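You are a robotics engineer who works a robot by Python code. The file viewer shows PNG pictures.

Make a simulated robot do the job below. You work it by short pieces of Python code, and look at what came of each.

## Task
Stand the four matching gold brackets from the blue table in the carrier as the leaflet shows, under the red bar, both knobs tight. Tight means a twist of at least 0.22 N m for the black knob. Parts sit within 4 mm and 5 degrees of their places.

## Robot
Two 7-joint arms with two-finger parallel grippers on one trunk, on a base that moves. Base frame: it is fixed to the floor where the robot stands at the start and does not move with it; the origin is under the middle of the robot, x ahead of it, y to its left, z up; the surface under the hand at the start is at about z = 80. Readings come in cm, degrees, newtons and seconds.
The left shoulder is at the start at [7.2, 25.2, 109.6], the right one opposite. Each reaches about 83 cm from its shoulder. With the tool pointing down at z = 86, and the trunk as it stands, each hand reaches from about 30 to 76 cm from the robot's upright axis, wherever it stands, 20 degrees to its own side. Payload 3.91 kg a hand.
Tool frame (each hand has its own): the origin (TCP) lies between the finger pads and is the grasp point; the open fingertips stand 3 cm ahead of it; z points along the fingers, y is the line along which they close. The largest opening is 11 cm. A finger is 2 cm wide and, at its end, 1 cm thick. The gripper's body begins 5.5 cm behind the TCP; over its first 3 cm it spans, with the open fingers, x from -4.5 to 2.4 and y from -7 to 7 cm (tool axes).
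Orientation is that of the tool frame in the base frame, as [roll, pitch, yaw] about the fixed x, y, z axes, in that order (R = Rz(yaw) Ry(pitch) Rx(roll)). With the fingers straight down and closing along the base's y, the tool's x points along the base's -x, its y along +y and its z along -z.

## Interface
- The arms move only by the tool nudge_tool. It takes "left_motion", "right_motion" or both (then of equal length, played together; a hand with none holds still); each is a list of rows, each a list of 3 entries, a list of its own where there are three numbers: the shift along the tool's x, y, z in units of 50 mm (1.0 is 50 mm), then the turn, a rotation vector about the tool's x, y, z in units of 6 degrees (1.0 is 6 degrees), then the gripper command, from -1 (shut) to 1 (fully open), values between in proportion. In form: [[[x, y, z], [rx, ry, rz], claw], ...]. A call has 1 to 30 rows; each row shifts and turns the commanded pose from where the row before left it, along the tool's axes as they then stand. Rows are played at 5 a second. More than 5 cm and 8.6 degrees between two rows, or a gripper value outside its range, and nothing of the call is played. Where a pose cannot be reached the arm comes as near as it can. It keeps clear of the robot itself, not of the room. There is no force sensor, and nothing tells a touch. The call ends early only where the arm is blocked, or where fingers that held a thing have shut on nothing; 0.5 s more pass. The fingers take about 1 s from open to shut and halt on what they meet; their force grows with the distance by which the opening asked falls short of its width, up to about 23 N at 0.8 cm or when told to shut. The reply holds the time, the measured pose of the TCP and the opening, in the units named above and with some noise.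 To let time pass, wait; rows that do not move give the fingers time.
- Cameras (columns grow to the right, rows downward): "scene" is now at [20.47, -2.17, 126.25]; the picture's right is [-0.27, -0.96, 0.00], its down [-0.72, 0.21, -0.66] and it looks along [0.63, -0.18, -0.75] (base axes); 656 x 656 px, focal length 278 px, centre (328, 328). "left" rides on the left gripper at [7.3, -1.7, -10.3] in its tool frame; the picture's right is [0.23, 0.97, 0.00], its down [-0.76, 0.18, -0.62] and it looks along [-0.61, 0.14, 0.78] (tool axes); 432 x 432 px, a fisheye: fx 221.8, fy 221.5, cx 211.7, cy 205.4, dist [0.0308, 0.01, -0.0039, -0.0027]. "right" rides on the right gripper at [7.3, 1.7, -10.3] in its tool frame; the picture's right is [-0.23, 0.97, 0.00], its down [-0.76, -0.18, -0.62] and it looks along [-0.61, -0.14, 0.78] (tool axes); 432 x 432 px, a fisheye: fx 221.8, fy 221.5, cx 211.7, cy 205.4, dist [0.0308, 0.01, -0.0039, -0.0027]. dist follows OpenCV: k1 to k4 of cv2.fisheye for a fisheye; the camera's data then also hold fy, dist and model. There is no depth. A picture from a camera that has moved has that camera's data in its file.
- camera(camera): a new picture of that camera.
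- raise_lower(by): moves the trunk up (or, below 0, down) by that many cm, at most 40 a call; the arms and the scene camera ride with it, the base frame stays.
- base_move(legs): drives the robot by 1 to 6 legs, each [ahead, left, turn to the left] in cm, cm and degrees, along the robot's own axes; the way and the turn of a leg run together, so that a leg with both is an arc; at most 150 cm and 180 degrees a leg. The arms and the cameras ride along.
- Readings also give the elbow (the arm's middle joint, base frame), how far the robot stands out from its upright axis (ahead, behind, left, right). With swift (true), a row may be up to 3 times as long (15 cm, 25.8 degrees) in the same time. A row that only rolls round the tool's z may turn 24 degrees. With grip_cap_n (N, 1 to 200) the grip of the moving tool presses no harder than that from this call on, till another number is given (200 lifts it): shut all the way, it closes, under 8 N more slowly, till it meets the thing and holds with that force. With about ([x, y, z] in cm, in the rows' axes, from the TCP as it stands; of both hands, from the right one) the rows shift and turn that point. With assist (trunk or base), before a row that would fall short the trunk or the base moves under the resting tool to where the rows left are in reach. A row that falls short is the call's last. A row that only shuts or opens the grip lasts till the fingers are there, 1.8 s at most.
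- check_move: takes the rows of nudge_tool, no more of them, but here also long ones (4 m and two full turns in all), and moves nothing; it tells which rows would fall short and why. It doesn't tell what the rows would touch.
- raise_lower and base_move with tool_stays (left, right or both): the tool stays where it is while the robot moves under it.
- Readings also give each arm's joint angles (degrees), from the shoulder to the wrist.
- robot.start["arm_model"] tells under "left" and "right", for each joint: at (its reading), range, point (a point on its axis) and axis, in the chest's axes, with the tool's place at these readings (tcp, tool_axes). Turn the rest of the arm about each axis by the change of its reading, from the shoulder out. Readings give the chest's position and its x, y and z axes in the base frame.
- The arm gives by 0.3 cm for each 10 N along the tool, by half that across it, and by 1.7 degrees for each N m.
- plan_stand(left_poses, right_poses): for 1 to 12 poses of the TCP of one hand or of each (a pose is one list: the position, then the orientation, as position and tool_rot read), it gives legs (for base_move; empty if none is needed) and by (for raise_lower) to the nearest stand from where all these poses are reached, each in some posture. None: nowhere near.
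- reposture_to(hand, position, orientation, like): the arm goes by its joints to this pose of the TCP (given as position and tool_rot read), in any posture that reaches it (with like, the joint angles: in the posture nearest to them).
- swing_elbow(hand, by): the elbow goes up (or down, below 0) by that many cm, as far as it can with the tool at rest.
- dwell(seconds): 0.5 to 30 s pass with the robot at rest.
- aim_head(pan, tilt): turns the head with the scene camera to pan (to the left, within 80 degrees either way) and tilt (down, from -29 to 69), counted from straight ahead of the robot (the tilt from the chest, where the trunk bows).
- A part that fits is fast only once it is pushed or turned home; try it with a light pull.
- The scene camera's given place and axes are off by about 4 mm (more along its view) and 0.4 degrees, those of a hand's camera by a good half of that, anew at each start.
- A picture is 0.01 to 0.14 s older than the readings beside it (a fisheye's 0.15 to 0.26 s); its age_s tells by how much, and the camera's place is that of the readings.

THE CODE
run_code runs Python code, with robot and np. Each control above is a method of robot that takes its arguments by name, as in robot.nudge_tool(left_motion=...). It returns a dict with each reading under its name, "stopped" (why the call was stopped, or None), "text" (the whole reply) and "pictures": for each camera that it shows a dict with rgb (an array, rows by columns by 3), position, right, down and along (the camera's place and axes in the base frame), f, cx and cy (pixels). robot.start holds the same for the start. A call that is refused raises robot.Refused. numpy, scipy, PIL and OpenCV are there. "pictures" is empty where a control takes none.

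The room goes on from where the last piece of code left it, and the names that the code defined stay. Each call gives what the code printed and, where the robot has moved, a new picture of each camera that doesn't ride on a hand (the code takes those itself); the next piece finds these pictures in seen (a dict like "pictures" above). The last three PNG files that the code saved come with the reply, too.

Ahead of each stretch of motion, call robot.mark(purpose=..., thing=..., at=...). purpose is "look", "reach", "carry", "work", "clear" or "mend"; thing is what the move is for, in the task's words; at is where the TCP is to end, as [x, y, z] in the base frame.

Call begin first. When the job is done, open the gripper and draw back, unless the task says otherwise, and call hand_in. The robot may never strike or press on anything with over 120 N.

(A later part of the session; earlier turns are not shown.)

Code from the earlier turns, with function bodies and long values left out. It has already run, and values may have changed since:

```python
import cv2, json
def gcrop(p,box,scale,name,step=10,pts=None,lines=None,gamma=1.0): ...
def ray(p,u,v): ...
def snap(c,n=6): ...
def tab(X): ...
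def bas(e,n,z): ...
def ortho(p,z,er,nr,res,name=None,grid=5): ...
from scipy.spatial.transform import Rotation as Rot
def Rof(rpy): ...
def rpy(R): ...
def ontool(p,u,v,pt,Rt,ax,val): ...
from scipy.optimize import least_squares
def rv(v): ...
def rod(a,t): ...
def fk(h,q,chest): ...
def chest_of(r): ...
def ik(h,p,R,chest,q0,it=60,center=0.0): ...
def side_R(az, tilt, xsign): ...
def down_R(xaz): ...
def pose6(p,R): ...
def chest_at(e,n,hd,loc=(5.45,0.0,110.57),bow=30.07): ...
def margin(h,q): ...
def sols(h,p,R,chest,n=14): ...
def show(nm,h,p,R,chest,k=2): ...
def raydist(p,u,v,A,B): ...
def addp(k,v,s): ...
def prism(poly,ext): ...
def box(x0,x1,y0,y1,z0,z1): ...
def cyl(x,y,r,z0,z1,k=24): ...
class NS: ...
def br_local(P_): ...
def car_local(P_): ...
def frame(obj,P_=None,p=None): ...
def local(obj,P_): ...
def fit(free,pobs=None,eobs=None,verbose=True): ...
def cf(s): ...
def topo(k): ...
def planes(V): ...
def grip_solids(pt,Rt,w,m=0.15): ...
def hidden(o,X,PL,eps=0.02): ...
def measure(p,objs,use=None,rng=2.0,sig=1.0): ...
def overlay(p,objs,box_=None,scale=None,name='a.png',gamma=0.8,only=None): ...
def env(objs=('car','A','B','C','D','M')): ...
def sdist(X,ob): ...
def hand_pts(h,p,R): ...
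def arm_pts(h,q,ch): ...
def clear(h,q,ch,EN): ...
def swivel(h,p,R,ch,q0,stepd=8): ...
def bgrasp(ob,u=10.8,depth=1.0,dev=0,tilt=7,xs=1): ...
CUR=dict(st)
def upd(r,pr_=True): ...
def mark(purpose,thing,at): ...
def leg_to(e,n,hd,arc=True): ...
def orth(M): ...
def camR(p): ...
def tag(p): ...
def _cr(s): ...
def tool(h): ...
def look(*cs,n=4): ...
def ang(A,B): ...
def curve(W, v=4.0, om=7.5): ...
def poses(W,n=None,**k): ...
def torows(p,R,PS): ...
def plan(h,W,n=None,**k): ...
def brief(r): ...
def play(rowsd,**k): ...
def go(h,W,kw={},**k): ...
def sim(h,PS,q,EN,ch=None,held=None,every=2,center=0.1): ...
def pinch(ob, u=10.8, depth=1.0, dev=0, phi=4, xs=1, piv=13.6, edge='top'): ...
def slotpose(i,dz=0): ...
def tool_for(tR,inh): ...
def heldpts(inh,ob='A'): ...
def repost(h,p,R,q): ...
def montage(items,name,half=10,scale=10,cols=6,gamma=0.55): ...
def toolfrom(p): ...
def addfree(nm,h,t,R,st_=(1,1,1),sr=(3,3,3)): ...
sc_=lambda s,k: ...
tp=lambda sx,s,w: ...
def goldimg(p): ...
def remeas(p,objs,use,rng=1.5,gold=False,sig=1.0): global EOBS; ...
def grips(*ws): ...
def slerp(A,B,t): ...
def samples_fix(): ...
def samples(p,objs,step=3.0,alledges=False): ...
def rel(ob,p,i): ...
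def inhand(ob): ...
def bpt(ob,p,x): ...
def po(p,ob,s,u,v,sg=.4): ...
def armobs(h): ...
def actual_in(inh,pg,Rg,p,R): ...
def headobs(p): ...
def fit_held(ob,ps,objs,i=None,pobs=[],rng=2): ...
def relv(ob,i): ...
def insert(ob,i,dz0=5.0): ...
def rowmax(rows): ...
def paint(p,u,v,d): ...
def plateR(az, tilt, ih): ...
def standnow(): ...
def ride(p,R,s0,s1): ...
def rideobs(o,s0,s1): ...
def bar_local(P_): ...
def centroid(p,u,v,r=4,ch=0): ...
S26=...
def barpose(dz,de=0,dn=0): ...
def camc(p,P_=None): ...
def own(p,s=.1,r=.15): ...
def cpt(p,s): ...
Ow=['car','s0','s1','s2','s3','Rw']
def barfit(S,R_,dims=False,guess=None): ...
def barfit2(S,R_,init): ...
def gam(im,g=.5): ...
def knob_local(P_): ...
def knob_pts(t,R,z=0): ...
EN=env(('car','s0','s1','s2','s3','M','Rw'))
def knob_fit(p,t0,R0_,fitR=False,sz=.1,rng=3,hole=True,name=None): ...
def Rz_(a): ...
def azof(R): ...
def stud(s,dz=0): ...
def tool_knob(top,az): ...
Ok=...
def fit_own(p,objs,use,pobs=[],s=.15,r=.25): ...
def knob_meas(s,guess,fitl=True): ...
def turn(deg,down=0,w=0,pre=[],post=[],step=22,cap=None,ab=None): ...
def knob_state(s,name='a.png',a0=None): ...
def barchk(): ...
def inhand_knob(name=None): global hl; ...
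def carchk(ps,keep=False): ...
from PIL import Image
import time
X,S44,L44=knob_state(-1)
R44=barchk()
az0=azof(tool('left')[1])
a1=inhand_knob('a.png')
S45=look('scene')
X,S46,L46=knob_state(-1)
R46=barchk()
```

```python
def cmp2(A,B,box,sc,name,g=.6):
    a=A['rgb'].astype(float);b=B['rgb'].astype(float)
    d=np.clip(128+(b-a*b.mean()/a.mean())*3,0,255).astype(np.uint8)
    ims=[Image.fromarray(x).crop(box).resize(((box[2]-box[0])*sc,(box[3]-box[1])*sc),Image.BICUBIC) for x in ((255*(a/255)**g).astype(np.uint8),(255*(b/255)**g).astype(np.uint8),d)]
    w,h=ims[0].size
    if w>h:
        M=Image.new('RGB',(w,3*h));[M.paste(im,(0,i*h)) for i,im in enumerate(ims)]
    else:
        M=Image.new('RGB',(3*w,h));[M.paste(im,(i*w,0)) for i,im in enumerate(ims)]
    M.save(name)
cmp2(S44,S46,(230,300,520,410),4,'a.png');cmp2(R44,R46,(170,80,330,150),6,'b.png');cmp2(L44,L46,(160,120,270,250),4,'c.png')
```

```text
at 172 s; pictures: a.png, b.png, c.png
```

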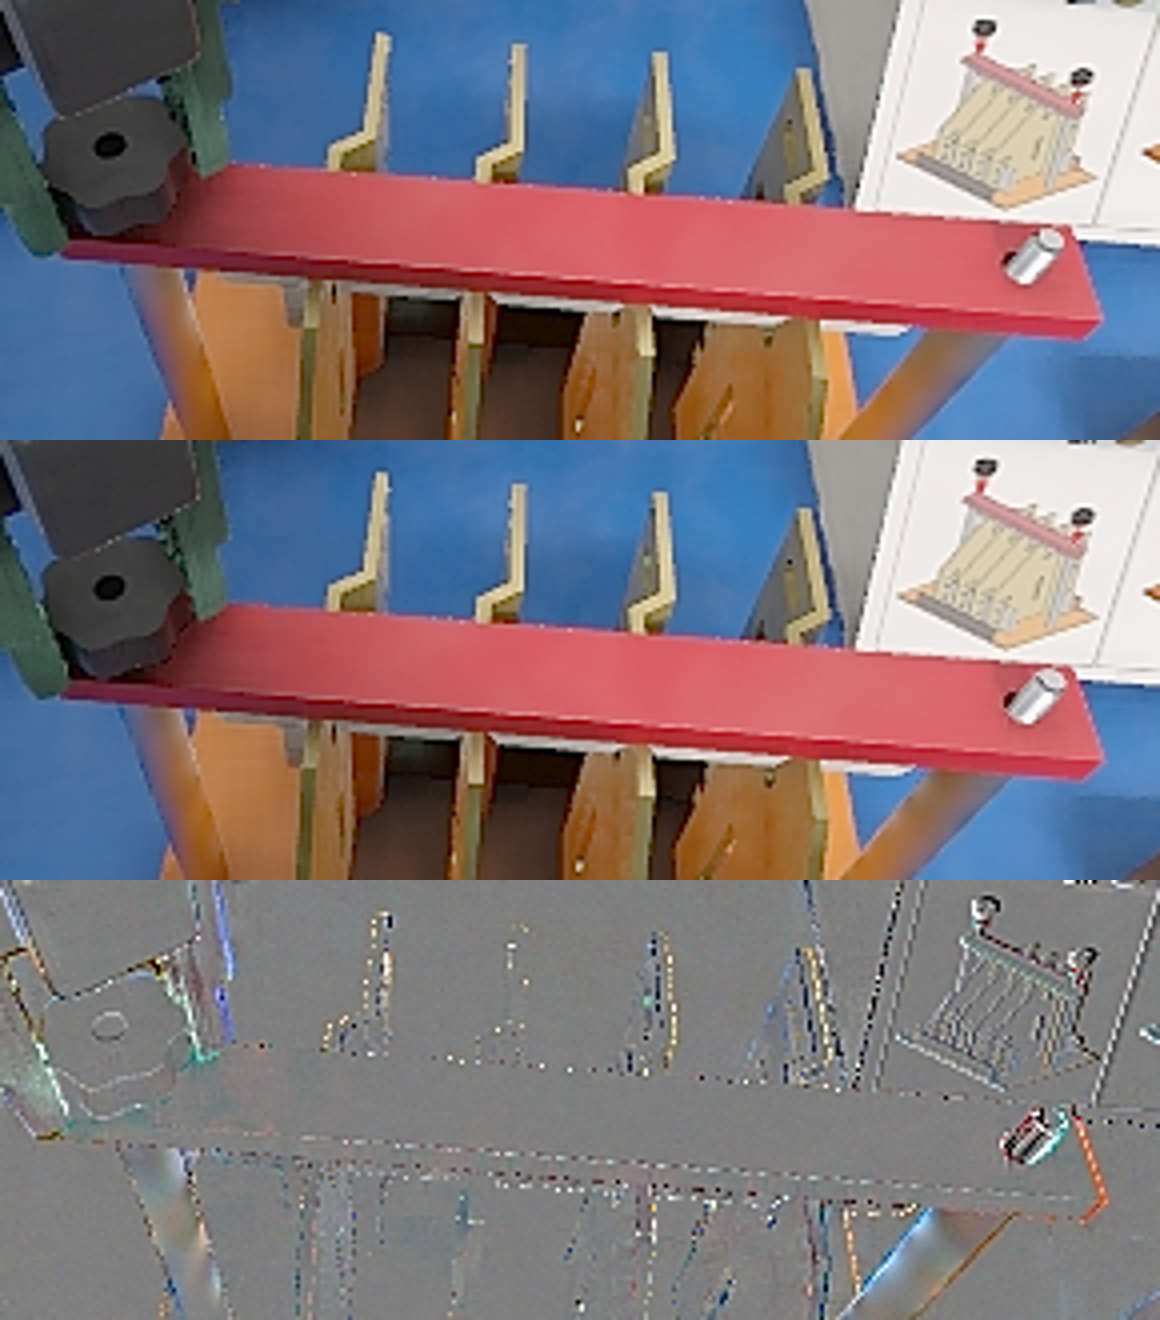

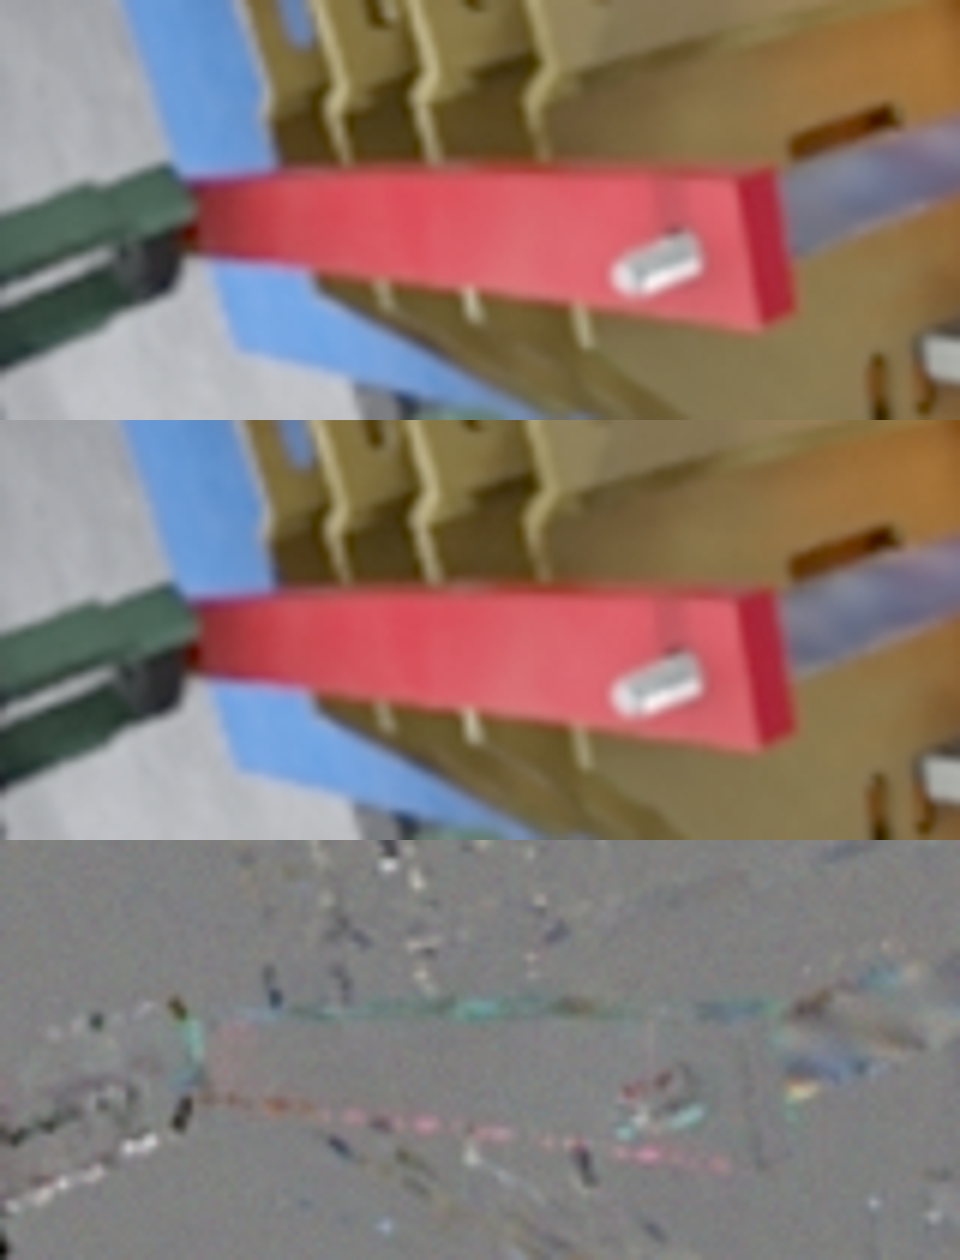

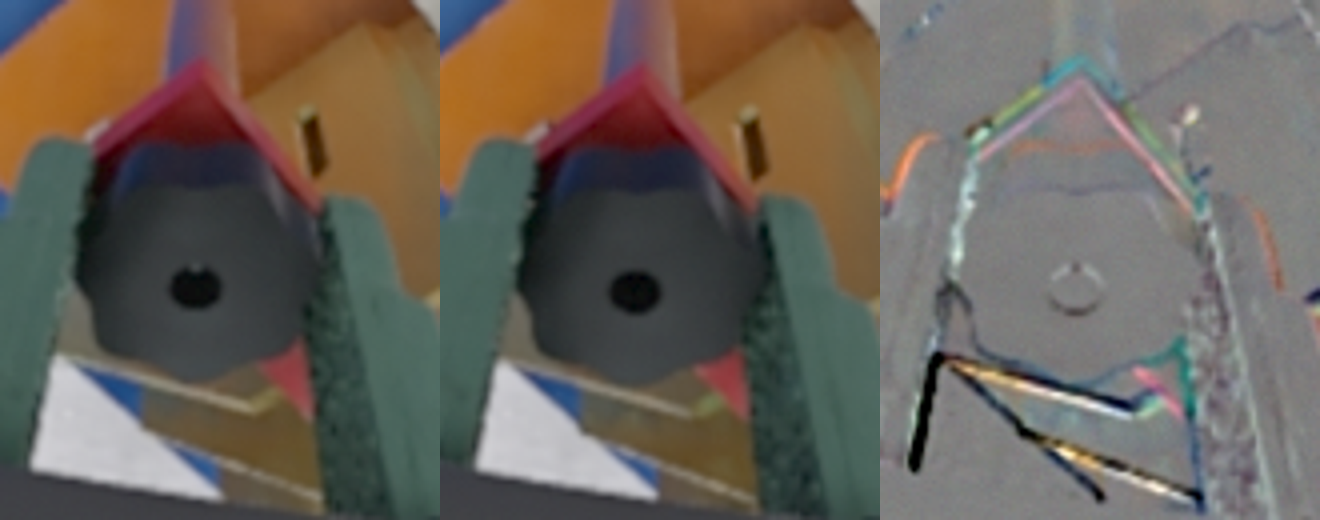

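```python
az0=azof(tool('left')[1]);tot=0
for d in (130,178.6):
    r=turn(d,down=.0);tot+=d;time.sleep(.8);a1=inhand_knob('a.png');print('expected az',(az0-tot+180)%360-180)
    S47=look('scene');S47['own']=S26['own'];carchk([S47])
    if abs(a1-38.3)>3 or r['stopped']: break
L47=look('left');R47=look('right');cmp2(S46,S47,(230,300,520,520),3,'b.png')
```

```text
t 174.0 stopped: None
  left [-16.67  48.51 102.13] w 3.68 q [138.8, 44.3, -85.3, 133.4, -68.2, 93.5, 13.8] elb [-47.  53. 118.]
  right [ 17.72  49.48 112.83] w 3.62 q [154.2, 62.7, -110.9, 109.9, -18.5, 59.5, 24.0] elb [ 47.  19. 119.]
  chest [ -8.83  16.51 110.52] ["left joints allow a turn about the tool's z of: [190.0, -170.0]"]
   tool az -1.30 knob in hand 38.1 [208.3 192.6] w 3.68 z 102.18
expected az -1.0582687160129467
carrier shift {'car.e': np.float64(-0.0), 'car.n': np.float64(0.0), 'car.psi': np.float64(-0.03), 'car.z': np.float64(0.0)}
t 176.3 stopped: None
  left [-16.97  48.24 102.23] w 3.86 q [123.6, 42.3, -69.0, 133.5, -71.5, 105.0, -160.5] elb [-46.  55. 112.]
  right [ 17.7   49.43 112.86] w 3.62 q [154.1, 62.7, -111.0, 109.9, -18.5, 59.4, 23.9] elb [ 47.  19. 119.]
  chest [ -8.79  16.48 110.63] ["left joints allow a turn about the tool's z of: [10.0, -340.0]"]
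   tool az -179.40 knob in hand 27.0 [208.2 191.7] w 3.86 z 102.18
expected az -179.65826871601297
carrier shift {'car.e': np.float64(-0.01), 'car.n': np.float64(-0.01), 'car.psi': np.float64(-0.0), 'car.z': np.float64(0.0)}
at 176 s; pictures: scene, a.png, b.png
```

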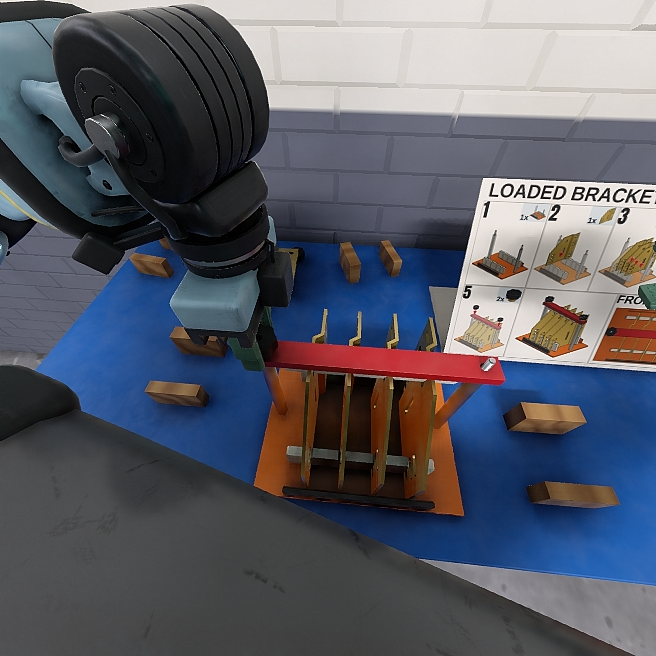

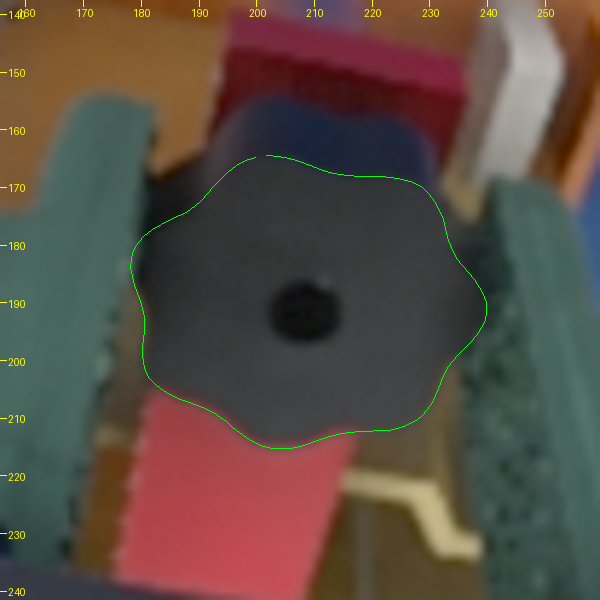

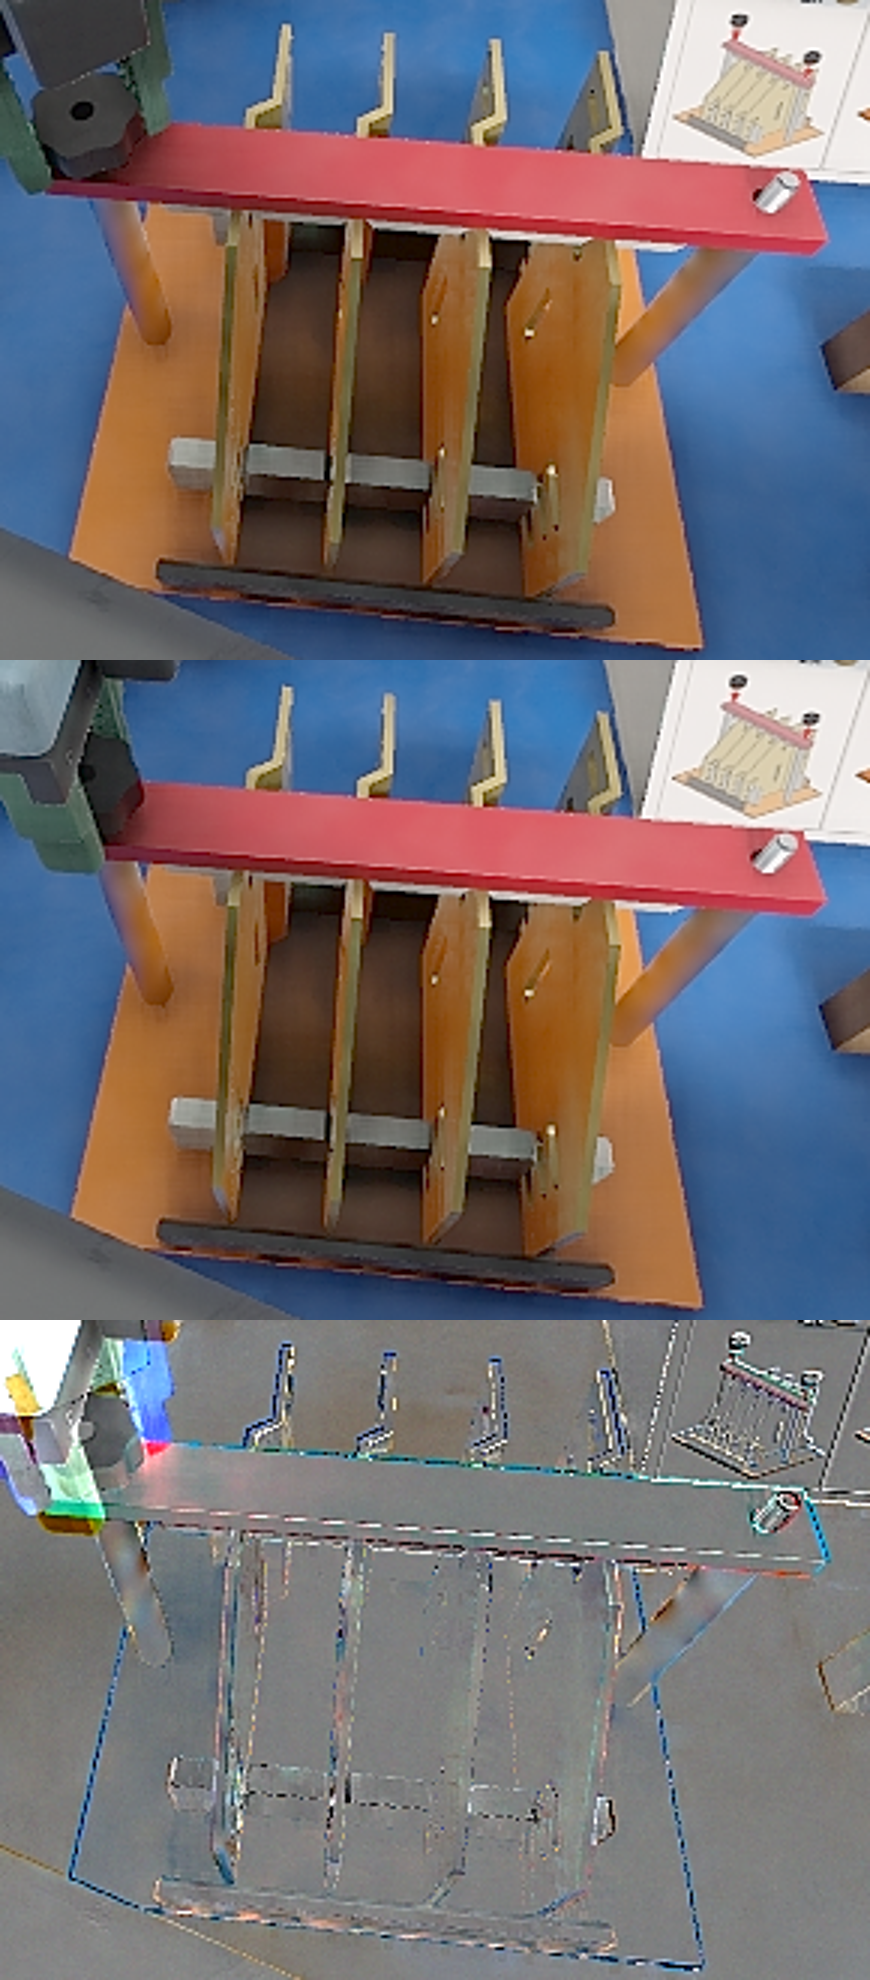

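```python
r=robot.camera(camera='left');print([k for k in r]);
def camaz(n=12):
    A=[]
    for i in range(n):
        q=robot.camera(camera='left')['pictures']['left'];A.append(np.c_[q['right'],q['down'],q['along']])
    A=Rot.from_matrix(np.array(A));m=A.mean();return m,np.degrees((A*m.inv()).as_rotvec()).std(0)
def bgrot(A,B):
    # rotation of the hand camera between two pictures, from the far background
    a,b=[cv2.cvtColor(x['rgb'].astype(np.uint8),cv2.COLOR_RGB2GRAY) for x in(A,B)]
    m=np.zeros_like(a);cv2.circle(m,(212,205),205,255,-1);m[215:]=0;m[130:,120:300]=0
    p0=cv2.goodFeaturesToTrack(a,120,.01,5,mask=m);p1,s,e=cv2.calcOpticalFlowPyrLK(a,b,p0,None,winSize=(15,15),maxLevel=2)
    ok=s[:,0]>0;q=camc(A);d0=np.array([ray(q,*u) for u in p0[ok,0]]);d1=np.array([ray(q,*u) for u in p1[ok,0]])
    d0/=np.linalg.norm(d0,axis=1)[:,None];d1/=np.linalg.norm(d1,axis=1)[:,None]
    pt,Rt=A['tool']['left'];c=q['position'];T=np.where(d0[:,2]<-.1,(80-c[2])/np.minimum(d0[:,2],-.1),100);X=c+d0*T[:,None]
    def res(x):
        Rr=rv(np.radians(x[:3]));c2=pt+Rr@(c-pt)+x[3:];d=(X-c2)@Rr;d/=np.linalg.norm(d,axis=1)[:,None];return np.r_[((d-d1)*222).ravel()/.15,x[3:]/.08,x[:2]/.3]
    s=least_squares(res,np.zeros(6),loss='soft_l1');print('hand moved: rot',s.x[:3].round(2),'shift',s.x[3:].round(2),'n',ok.sum(),'res',np.median(abs(s.fun)).round(2));return s.x
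La=look('left',n=6);ma,sd=camaz();print('noise',sd)
play({'left':grips(5.2)});time.sleep(.8)
Lb=look('left',n=6);mb,sd=camaz();print('reading change',np.degrees((mb*ma.inv()).as_rotvec()));bgrot(La,Lb)
a=inhand_knob('a.png')
back=(a-38.4)%(360/7)+360/7;print(back)
turn(-back,down=-.15,w=5.2,post=grips(0),step=23.5,cap=200);time.sleep(.8)
a=inhand_knob('b.png')
```

```text
['stopped', 'text', 'taken', 'pictures']
noise [0. 0. 0.]
t 176.9 stopped: None
  left [-16.94  48.41 102.12] w 5.2 q [123.5, 42.3, -69.1, 133.6, -71.6, 104.9, -160.8] elb [-46.  55. 112.]
  right [ 17.71  49.45 112.84] w 3.62 q [154.1, 62.7, -111.0, 109.9, -18.5, 59.4, 23.9] elb [ 47.  19. 119.]
  chest [ -8.78  16.5  110.62] ["left joints allow a turn about the tool's z of: [10.0, -340.0]"]
reading change [ 0.01  0.02 -0.32]
hand moved: rot [ 0.15  0.01 -0.61] shift [ 0.01 -0.06 -0.06] n 102 res 0.43
   tool az -179.72 knob in hand 27.6 [208.2 192.6] w 5.2 z 102.08
92.09323598783956
t 178.8 stopped: None
  left [-16.85  48.23 102.35] w 3.66 q [134.0, 44.0, -79.7, 133.4, -68.7, 97.3, -70.9] elb [-47.  54. 116.]
  right [ 17.74  49.44 112.83] w 3.62 q [154.2, 62.7, -110.9, 109.9, -18.5, 59.5, 24.0] elb [ 47.  19. 119.]
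  chest [ -8.73  16.38 110.58] ["left joints allow a turn about the tool's z of: [100.0, -250.0]"]
   tool az -87.35 knob in hand 37.7 [208.5 191. ] w 3.66 z 102.31
at 179 s; pictures: scene, a.png, b.png
```

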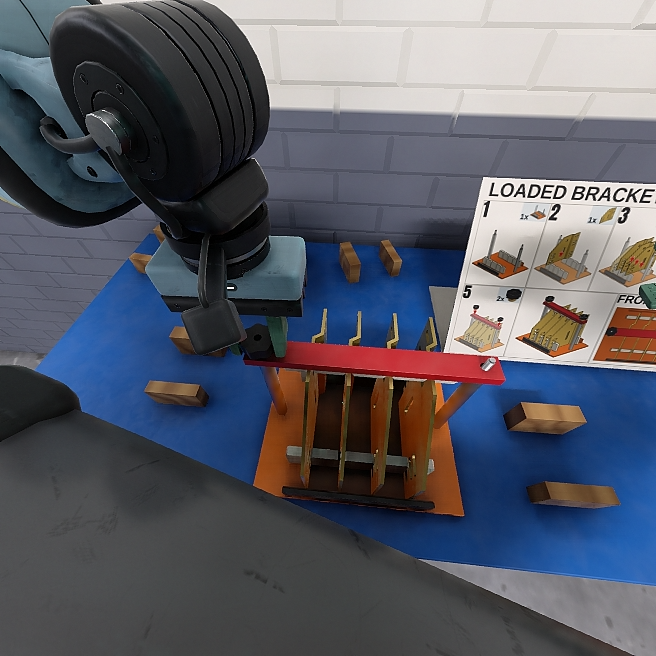

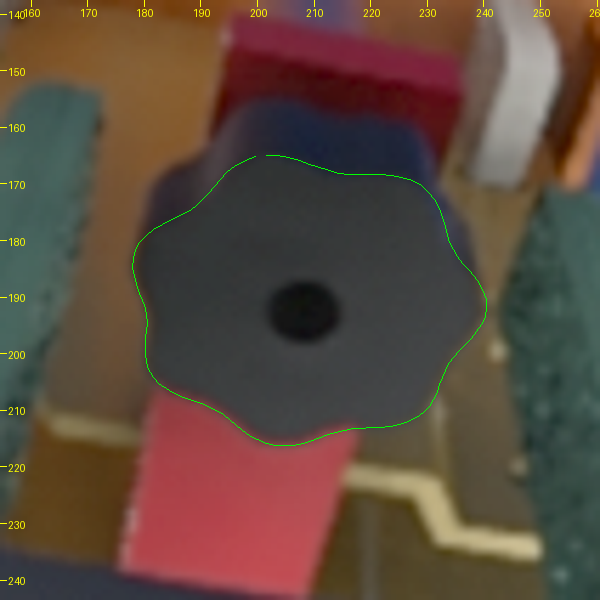

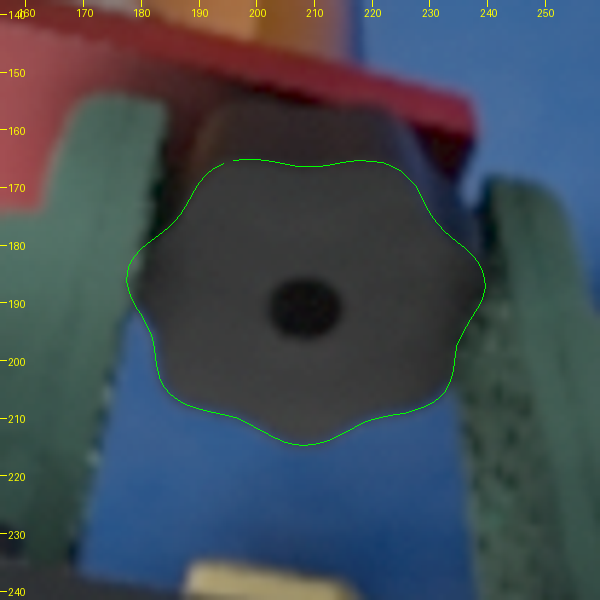

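```python
az0=azof(tool('left')[1])
r=turn(30,step=8);time.sleep(.8);a1=inhand_knob('a.png');print('expected az',az0-30)
S48=look('scene');S48['own']=S26['own'];carchk([S48]);R48=barchk()
cmp2(R46,R48,(170,40,400,190),4,'b.png')
```

```text
t 180.2 stopped: None
  left [-16.9   48.28 102.21] w 3.76 q [129.8, 43.5, -75.2, 133.4, -69.7, 100.3, -99.6] elb [-46.  54. 115.]
  right [ 17.72  49.43 112.85] w 3.62 q [154.2, 62.7, -110.9, 109.9, -18.5, 59.5, 24.0] elb [ 47.  19. 119.]
  chest [ -8.76  16.37 110.58] ["left joints allow a turn about the tool's z of: [70.0, -280.0]"]
   tool az -117.12 knob in hand 12.4 [208.6 190.4] w 3.76 z 102.28
expected az -117.34576544132129
carrier shift {'car.e': np.float64(-0.0), 'car.n': np.float64(-0.01), 'car.psi': np.float64(-0.03), 'car.z': np.float64(0.0)}
bar ends [array([-0.05, -0.05,  0.41]), array([-0.05,  0.02,  0.21])]
at 180 s; pictures: scene, a.png, b.png
```

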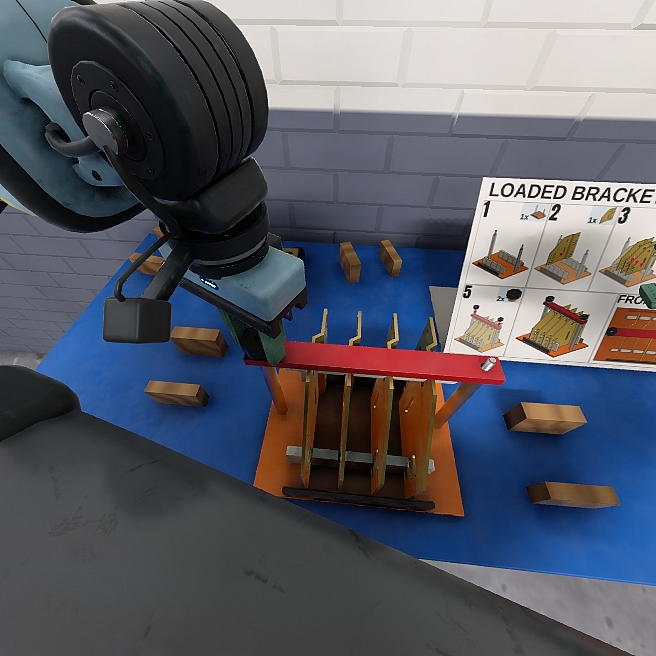

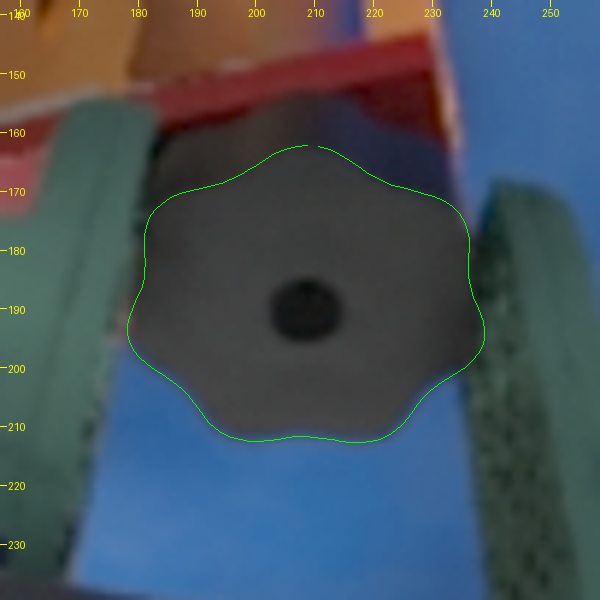

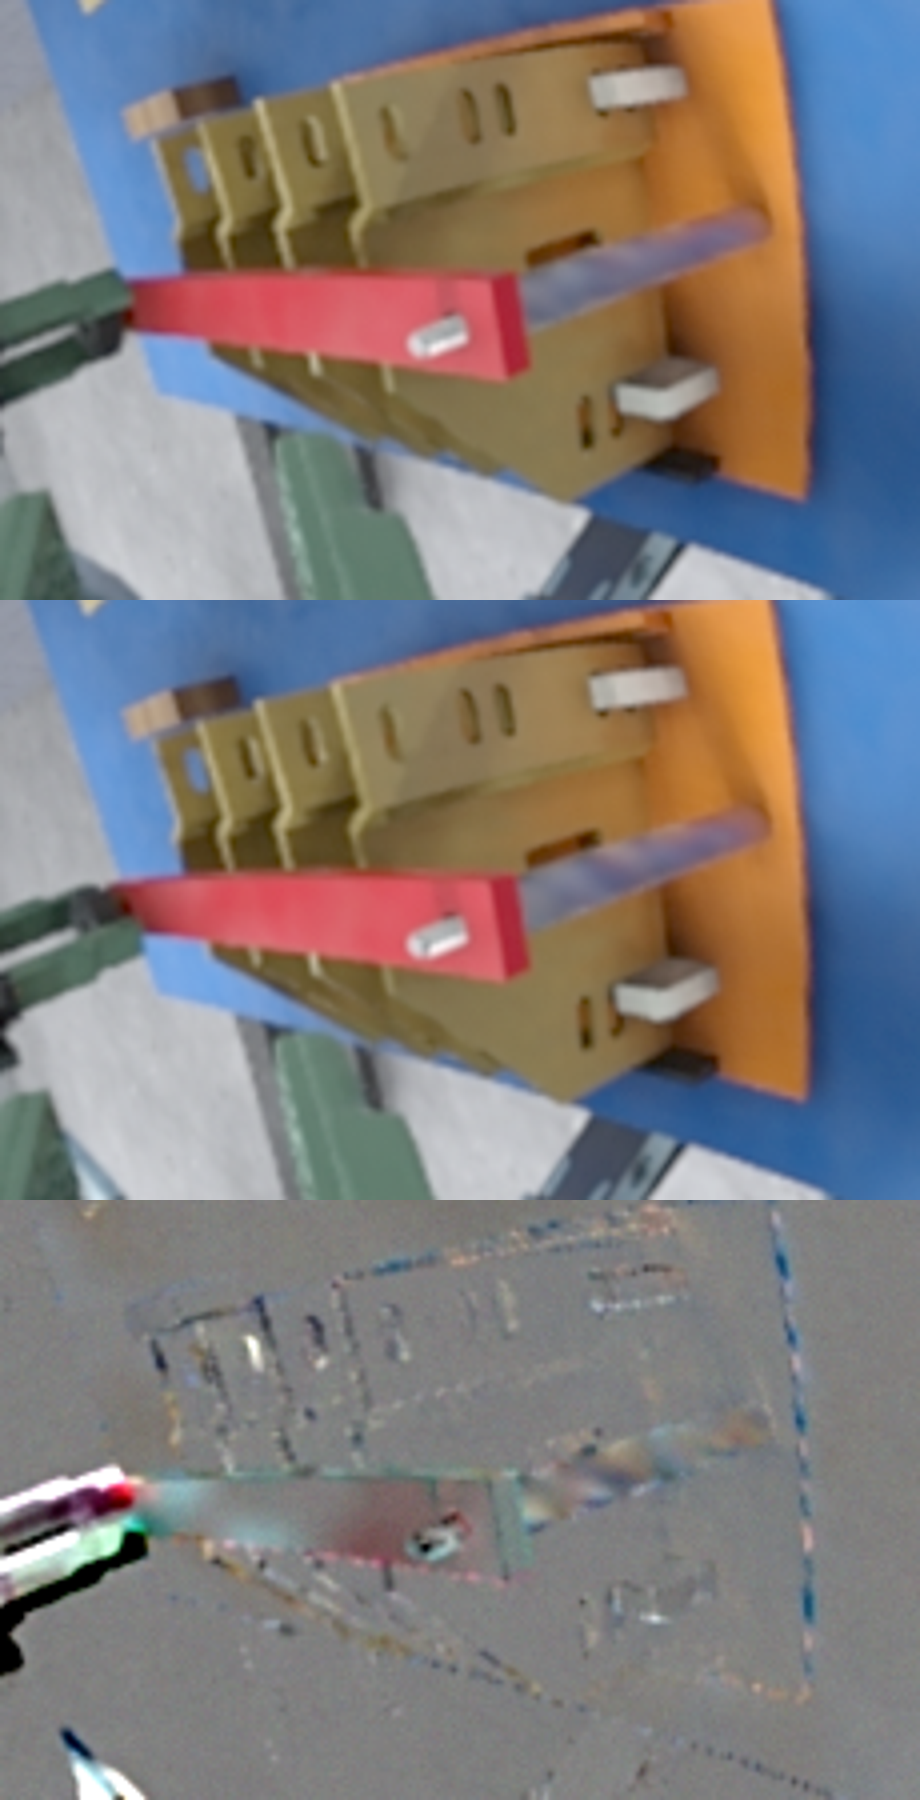

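```python
La=look('left',n=6);ma,sd=camaz(1)
mark('clear','black knob',tool('left')[0])
play({'left':grips(5.4)});time.sleep(.8)
Lb=look('left',n=6);mb,sd=camaz(1);print('reading change',np.degrees((mb*ma.inv()).as_rotvec()));bgrot(La,Lb)
a=inhand_knob('a.png')
print(Ow,Ok,type(EN))
```

```text
t 180.7 stopped: None
  left [-16.9   48.28 102.21] w 5.44 q [129.8, 43.5, -75.2, 133.4, -69.7, 100.3, -100.1] elb [-46.  54. 115.]
  right [ 17.72  49.44 112.85] w 3.62 q [154.2, 62.7, -110.9, 109.9, -18.5, 59.5, 24.0] elb [ 47.  19. 119.]
  chest [ -8.76  16.38 110.58] ["left joints allow a turn about the tool's z of: [70.0, -280.0]"]
reading change [-0.1   0.   -0.35]
hand moved: rot [ 0.13  0.09 -1.83] shift [ 0.08 -0.01 -0.  ] n 120 res 1.47
   tool az -117.47 knob in hand 13.4 [208.6 190.3] w 5.44 z 102.28
['car', 's0', 's1', 's2', 's3', 'Rw'] ['car', 's0', 's1', 's2', 's3', 'Rw', 'K'] <class 'dict'>
at 181 s; pictures: scene, a.png
```

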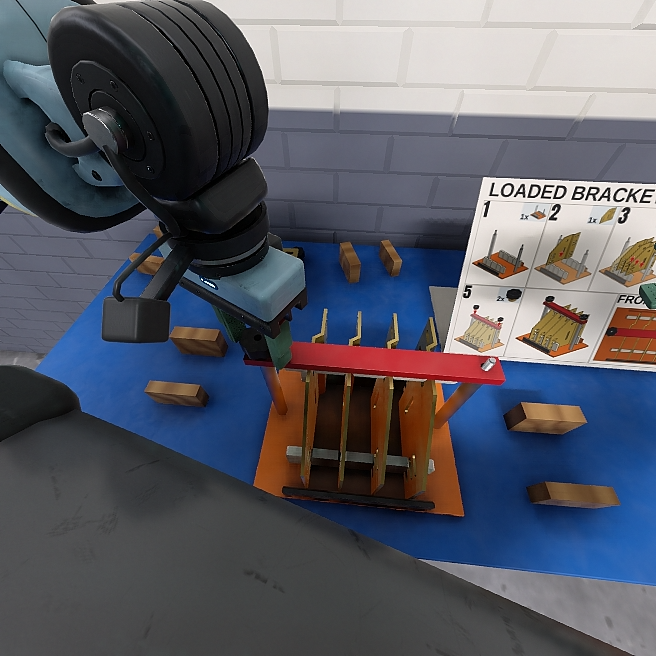

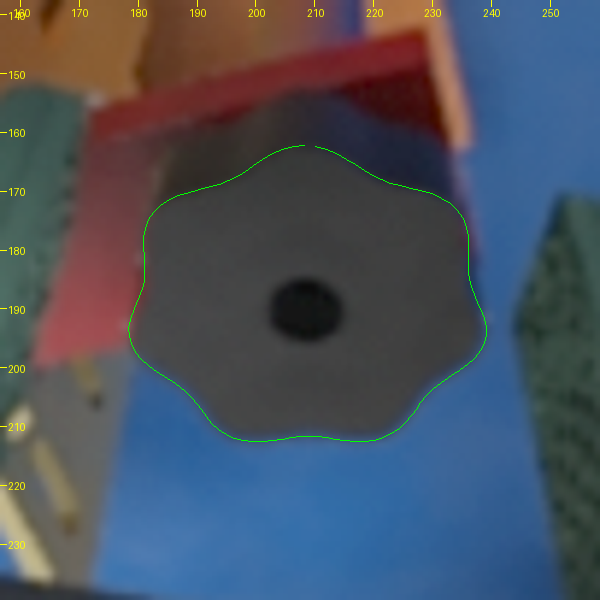

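```python
cmp2(La,Lb,(0,0,432,260),2,'a.png')
print(list(EN))
k2=bas(-20.9,88.35,82.52)
p,R=tool('left');q=np.array(CUR['left_joint angles'])
pg,Rg=tool_knob(k2,-90)
print(standnow(),tab(chest_of(CUR)[0]),tab(chest_at(*standnow())[0]))
for stn in [standnow(),(-9,14,-15),(-7,17,-15),(-7,17,-25),(-8,19,-15),(-6,19,-25)]:
    ch=chest_at(*stn);q1,e,ps=ik('left',pg,Rg,ch,q,it=200,center=.02)
    q2,e2,ps2=ik('left',*tool_knob(stud(1,1),-90),ch,q,it=200,center=.02)
    print(np.round(stn,1),'grasp',q1.round(),round(e,2),'| stud',q2.round(),round(e2,2),tab(ps2[3]).round())
```

```text
['car', 's0', 's1', 's2', 's3', 'M', 'Rw', 'leaf', 'table', 'wall', 'head', 'other']
(np.float64(-9.913518161108072), np.float64(10.757172382618979), np.float64(-15.0)) [ -8.76  16.38 110.58] [ -8.5   16.02 110.57]
[ -9.9  10.8 -15. ] grasp [ 114.    6.  -87.    2.  -93.   84. -169.] 1.25 | stud [138.   1. -88.  92. -72.  91. -73.] 0.0 [-22.  54. 120.]
[ -9  14 -15] grasp [ 113.   25.  -89.   41.  -93.   84. -149.] 0.0 | stud [139.   2. -87.  98. -71.  91. -68.] 0.0 [-21.  57. 120.]
[ -7  17 -15] grasp [ 113.   35.  -89.   59.  -93.   84. -141.] 0.0 | stud [139.   3. -86. 106. -70.  90. -61.] 0.0 [-20.  61. 121.]
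[ -7  17 -25] grasp [ 111.   54.  -88.   74.  -94.   84. -135.] 0.0 | stud [139.  14. -85. 115. -70.  90. -53.] 0.0 [-18.  65. 120.]
[ -8  19 -15] grasp [ 113.   37.  -90.   66.  -94.   84. -136.] 0.0 | stud [140.   0. -85. 106. -70.  89. -59.] 0.0 [-20.  62. 121.]
[ -6  19 -25] grasp [ 110.   58.  -87.   81.  -94.   84. -132.] 0.0 | stud [139.  13. -84. 118. -69.  90. -49.] 0.0 [-17.  66. 121.]
at 181 s; pictures: a.png
```

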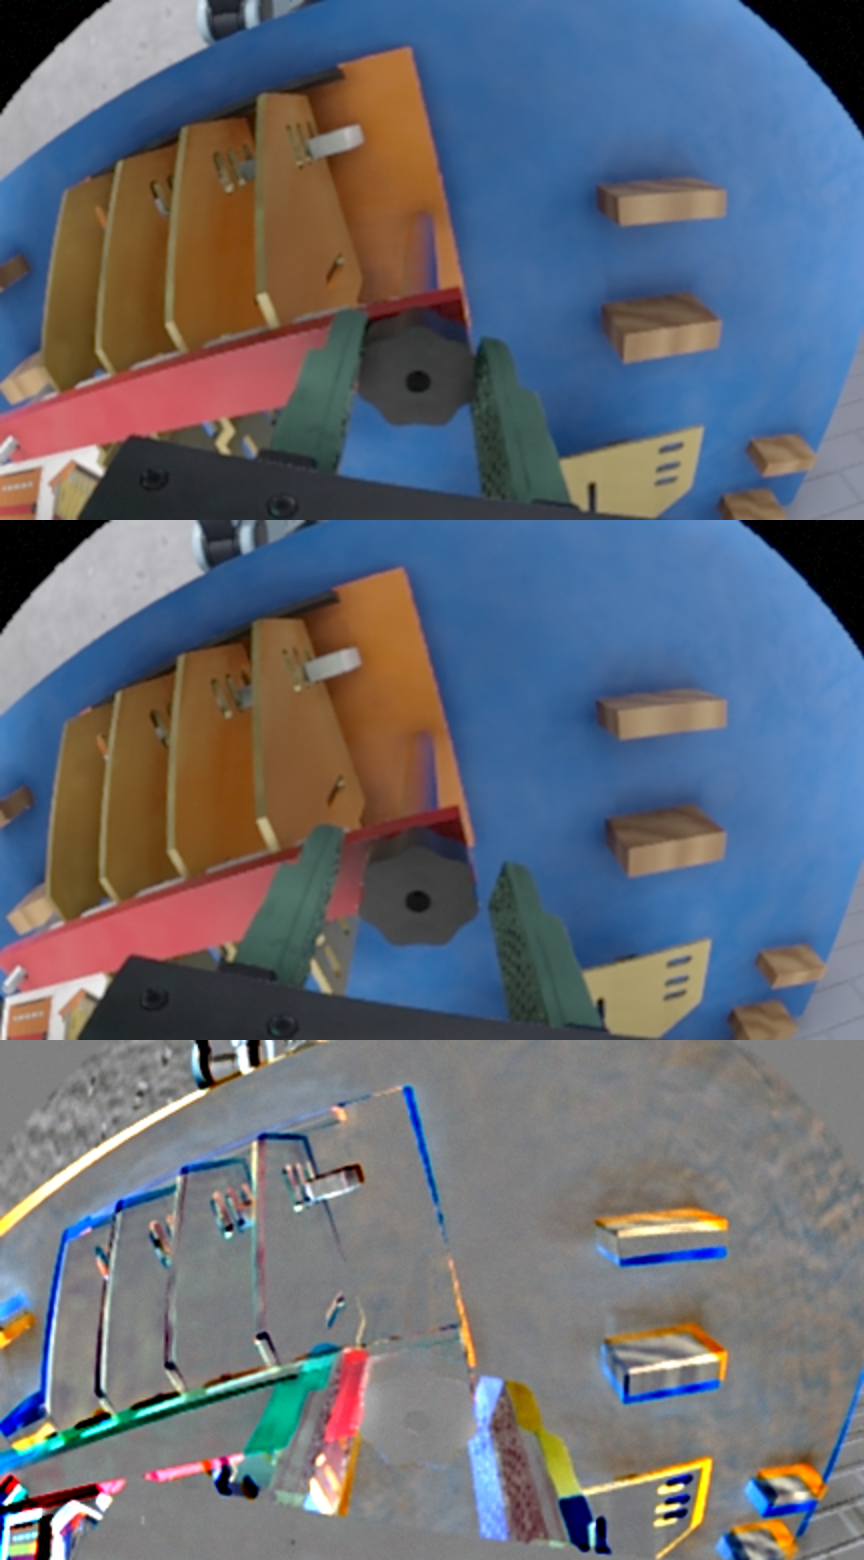

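```python
e0,n0,h0=standnow()
def turned(X,d):
    c=bas(e0,n0,0);return (np.array(X)-c)@Rz_(d).T+c
print(Rz_(90).round(2))
Sx=look('scene')
for d in(-15,-20):
    ch=chest_at(e0,n0,h0+d);Q=rv([0,0,np.radians(d)]);c=bas(e0,n0,0)
    S2=dict(Sx);S2['position']=Q@(np.array(Sx['position'])-c)+c
    for k in('right','down','along'): S2[k]=Q@np.array(Sx[k])
    E2={k:v for k,v in EN.items() if k not in('other',)};E2['head']=headobs(S2)
    p,R=tool('left');q=np.array(CUR['left_joint angles'])
    pm=bas(-19.5,70,106);print('turn',d,'right hand at',tab(Q@(tool('right')[0]-c)+c))
    PS=poses([(pm,down_R(-90),5.4),(pg+[0,0,8],Rg,5.4),(pg,Rg,5.4)])
    q=sim('left',[(pm,down_R(-90),5.4)]*4+PS,q,E2,ch=ch,every=3,center=.02)
    PS=[(*tool_knob(stud(1,5),a),0) for a in (-90,-90,-90,-60,-30,0,30,60,90,120)]+[(*tool_knob(stud(1,1),a),0) for a in (120,90,60,30,0,-30,-60,-90,-120,-150,-180)]
    q=sim('left',PS,q,E2,ch=ch,every=1,center=.02)
```

```text
[[ 0.96  0.27  0.  ]
 [-0.27  0.96  0.  ]
 [ 0.    0.    1.  ]]
turn -15 right hand at [ 26.75  40.75 112.82]
0 [-19.5  70.  106. ] [ 131.   66.  -77.  104.  -79.  111. -109.] e0.0 elb [-45.  58. 113.] {} 
3 [-19.5  70.  106. ] [ 134.   66.  -80.  104.  -79.  110. -109.] e0.0 elb [-46.  58. 114.] {} 
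6 [-20.3  79.7 102.4] [ 131.   60.  -85.   83.  -86.  105. -127.] e0.0 elb [-42.  60. 113.] {} 
9 [-20.9  87.8  94.1] [ 124.   51.  -90.   58.  -90.   94. -142.] e0.0 elb [-37.  62. 111.] {'wall': 5.2} 
12 [-20.9  88.2  83.7] [ 113.   49.  -91.   55.  -90.   83. -144.] e0.0 elb [-36.  62. 107.] {'M': 3.4, 'wall': 4.8} 
0 [  8.2  48.3 106.5] [137.  19. -80. 105. -71. 100. -61.] e0.0 elb [-20.  60. 119.] {} 
1 [  8.2  48.3 106.5] [137.  19. -81. 105. -70.  99. -61.] e0.0 elb [-20.  60. 120.] {} 
2 [  8.2  48.3 106.5] [138.  19. -82. 105. -70.  98. -62.] e0.0 elb [-20.  60. 120.] {} 
3 [  8.3  48.3 106.5] [141.  19. -86. 105. -68.  95. -33.] e0.0 elb [-20.  60. 121.] {} 
4 [  8.3  48.3 106.5] [144.  19. -89. 104. -66.  93.  -4.] e0.0 elb [-20.  59. 123.] {} 
5 [  8.4  48.4 106.5] [147.  19. -92. 104. -64.  90.  25.] e0.0 elb [-21.  59. 124.] {} 
6 [  8.4  48.5 106.5] [149.  19. -95. 104. -62.  88.  53.] e0.0 elb [-21.  58. 125.] {} 
7 [  8.3  48.6 106.5] [152.  19. -98. 104. -60.  86.  82.] e0.0 elb [-21.  58. 126.] {} 
8 [  8.2  48.6 106.5] [ 154.   19. -101.  104.  -58.   84.  111.] e0.0 elb [-21.  57. 127.] {} 
9 [  8.2  48.6 106.5] [ 157.   18. -104.  104.  -56.   81.  139.] e0.0 elb [-22.  56. 129.] {} 
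10 [  8.2  48.6 102.5] [ 153.   18. -105.  108.  -61.   78.  142.] e0.0 elb [-21.  57. 127.] {} 
11 [  8.2  48.6 102.5] [ 148.   19. -100.  107.  -65.   82.  114.] e0.0 elb [-21.  59. 124.] {} 
12 [  8.3  48.6 102.5] [144.  20. -95. 107. -68.  86.  86.] e0.0 elb [-21.  59. 122.] {} 
13 [  8.4  48.5 102.5] [141.  20. -92. 107. -70.  89.  57.] e0.0 elb [-20.  60. 121.] {} 
14 [  8.4  48.4 102.5] [138.  20. -89. 107. -72.  92.  28.] e0.0 elb [-20.  60. 120.] {} 
15 [  8.3  48.3 102.5] [136.  20. -86. 108. -73.  94.  -1.] e0.0 elb [-20.  61. 119.] {} 
16 [  8.3  48.3 102.5] [134.  20. -84. 108. -74.  96. -30.] e0.0 elb [-20.  61. 118.] {} 
17 [  8.2  48.3 102.5] [133.  19. -83. 108. -75.  97. -60.] e0.0 elb [-20.  61. 117.] {} 
18 [  8.1  48.3 102.5] [132.  19. -82. 108. -76.  98. -90.] e0.0 elb [-20.  61. 116.] {} 
19 [  8.1  48.4 102.5] [ 131.   19.  -81.  108.  -76.   99. -120.] e0.0 elb [-19.  61. 116.] {} 
20 [  8.1  48.5 102.5] [ 130.   19.  -79.  108.  -77.  100. -149.] e0.0 elb [-19.  61. 115.] {} 
turn -20 right hand at [ 29.22  37.44 112.82]
0 [-19.5  70.  106. ] [ 131.   74.  -75.  108.  -79.  113. -108.] e0.0 elb [-45.  58. 113.] {} 
3 [-19.5  70.  106. ] [ 132.   74.  -77.  108.  -78.  112. -108.] e0.0 elb [-45.  58. 113.] {} 
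6 [-20.3  79.7 102.4] [ 129.   69.  -82.   88.  -87.  107. -125.] e0.0 elb [-42.  60. 112.] {} 
9 [-20.9  87.8  94.1] [ 122.   61.  -87.   65.  -91.   95. -140.] e0.0 elb [-38.  62. 110.] {'wall': 5.2} 
12 [-20.9  88.2  83.7] [ 112.   59.  -89.   63.  -91.   83. -142.] e0.0 elb [-38.  62. 107.] {'M': 3.4, 'wall': 4.8} 
0 [  8.2  48.3 106.5] [135.  25. -79. 110. -71. 102. -57.] e0.0 elb [-18.  62. 118.] {} 
1 [  8.2  48.3 106.5] [136.  25. -80. 110. -70. 101. -57.] e0.0 elb [-19.  62. 119.] {} 
2 [  8.2  48.3 106.5] [137.  25. -81. 110. -70. 100. -57.] e0.0 elb [-19.  62. 119.] {} 
3 [  8.3  48.3 106.5] [140.  25. -85. 109. -68.  97. -29.] e0.0 elb [-19.  62. 121.] {} 
4 [  8.3  48.3 106.5] [143.  26. -88. 109. -66.  94.   0.] e0.0 elb [-19.  61. 122.] {} 
5 [  8.4  48.4 106.5] [146.  26. -91. 109. -64.  92.  29.] e0.0 elb [-20.  61. 123.] {} 
6 [  8.4  48.5 106.5] [149.  25. -94. 109. -63.  89.  58.] e0.0 elb [-20.  60. 124.] {} 
7 [  8.3  48.6 106.5] [151.  25. -97. 109. -61.  87.  86.] e0.0 elb [-20.  60. 125.] {} 
8 [  8.2  48.6 106.5] [ 154.   25. -100.  109.  -60.   85.  115.] e0.0 elb [-21.  59. 127.] {} 
9 [  8.2  48.6 106.5] [ 156.   25. -103.  109.  -58.   83.  144.] e0.0 elb [-21.  59. 128.] {} 
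10 [  8.2  48.6 102.5] [ 152.   25. -104.  113.  -63.   80.  146.] e0.0 elb [-20.  60. 126.] {} 
11 [  8.2  48.6 102.5] [148.  26. -99. 112. -66.  84. 118.] e0.0 elb [-20.  61. 124.] {} 
12 [  8.3  48.6 102.5] [144.  26. -95. 112. -68.  87.  90.] e0.0 elb [-20.  61. 122.] {} 
13 [  8.4  48.5 102.5] [140.  26. -91. 112. -70.  90.  61.] e0.0 elb [-19.  62. 120.] {} 
14 [  8.4  48.4 102.5] [138.  26. -88. 112. -72.  93.  32.] e0.0 elb [-19.  62. 119.] {} 
15 [  8.3  48.3 102.5] [136.  26. -86. 112. -73.  95.   3.] e0.0 elb [-19.  62. 118.] {} 
16 [  8.3  48.3 102.5] [134.  26. -84. 113. -74.  96. -27.] e0.0 elb [-19.  63. 117.] {} 
17 [  8.2  48.3 102.5] [132.  26. -82. 113. -74.  98. -56.] e0.0 elb [-19.  63. 117.] {} 
18 [  8.1  48.3 102.5] [131.  26. -81. 113. -75.  99. -86.] e0.0 elb [-19.  63. 116.] {} 
19 [  8.1  48.4 102.5] [ 130.   26.  -80.  113.  -76.  100. -116.] e0.0 elb [-18.  63. 116.] {} 
20 [  8.1  48.5 102.5] [ 129.   26.  -78.  113.  -76.  101. -146.] e0.0 elb [-18.  63. 115.] {}
at 181 s; pictures: none, as the robot has not moved
```

```python
p,R=tool('left');pm=bas(-19.5,70,106)
mark('reach','second black knob',pg)
go('left',[(p+[0,0,3.5],R,5.4,.6),(p+bas(-.3,3,6),R,5.4),(pm,down_R(-90),5.4)])
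S49,L49,R49=look('scene','left','right',n=5)
r=upd(robot.base_move(legs=[[0,0,-16]],tool_stays='left'),False);brief(r);print(standnow())
S50,L50,R50=look('scene','left','right',n=5)
gcrop(L50,(0,0,432,432),2,'a.png',step=20,gamma=.7);gcrop(R49,(165,85,245,150),10,'b.png',gamma=.6);gcrop(R50,(0,0,432,432),2,'c.png',step=20,gamma=.7)
```

```text
t 183.0 stopped: None
  left [-19.6   70.16 106.36] w 5.44 q [137.5, 40.8, -88.4, 88.6, -77.1, 103.2, -115.8] elb [-45.  54. 117.]
  right [ 17.72  49.44 112.86] w 3.62 q [154.3, 62.7, -110.9, 109.9, -18.5, 59.5, 24.0] elb [ 47.  19. 119.]
  chest [ -8.75  16.39 110.55] ["left joints allow a turn about the tool's z of: [50.0, -290.0]"]
  rows 9 err [-0.06  0.08  0.39] [0.16 0.15 0.07]
t 185.7 stopped: None
  left [-19.58  70.14 106.36] w 5.44 q [140.9, 66.9, -88.1, 105.1, -76.5, 107.9, -109.0] elb [-46.  58. 115.]
  right [ 27.13  40.3  112.86] w 3.62 q [154.3, 62.7, -110.9, 109.9, -18.5, 59.5, 24.0] elb [ 47.   3. 118.]
  chest [ -7.4   15.9  110.53] []
(np.float64(-10.00210161268513), np.float64(11.033492798272066), np.float64(-30.8))
at 186 s; pictures: scene, a.png, b.png, c.png
```

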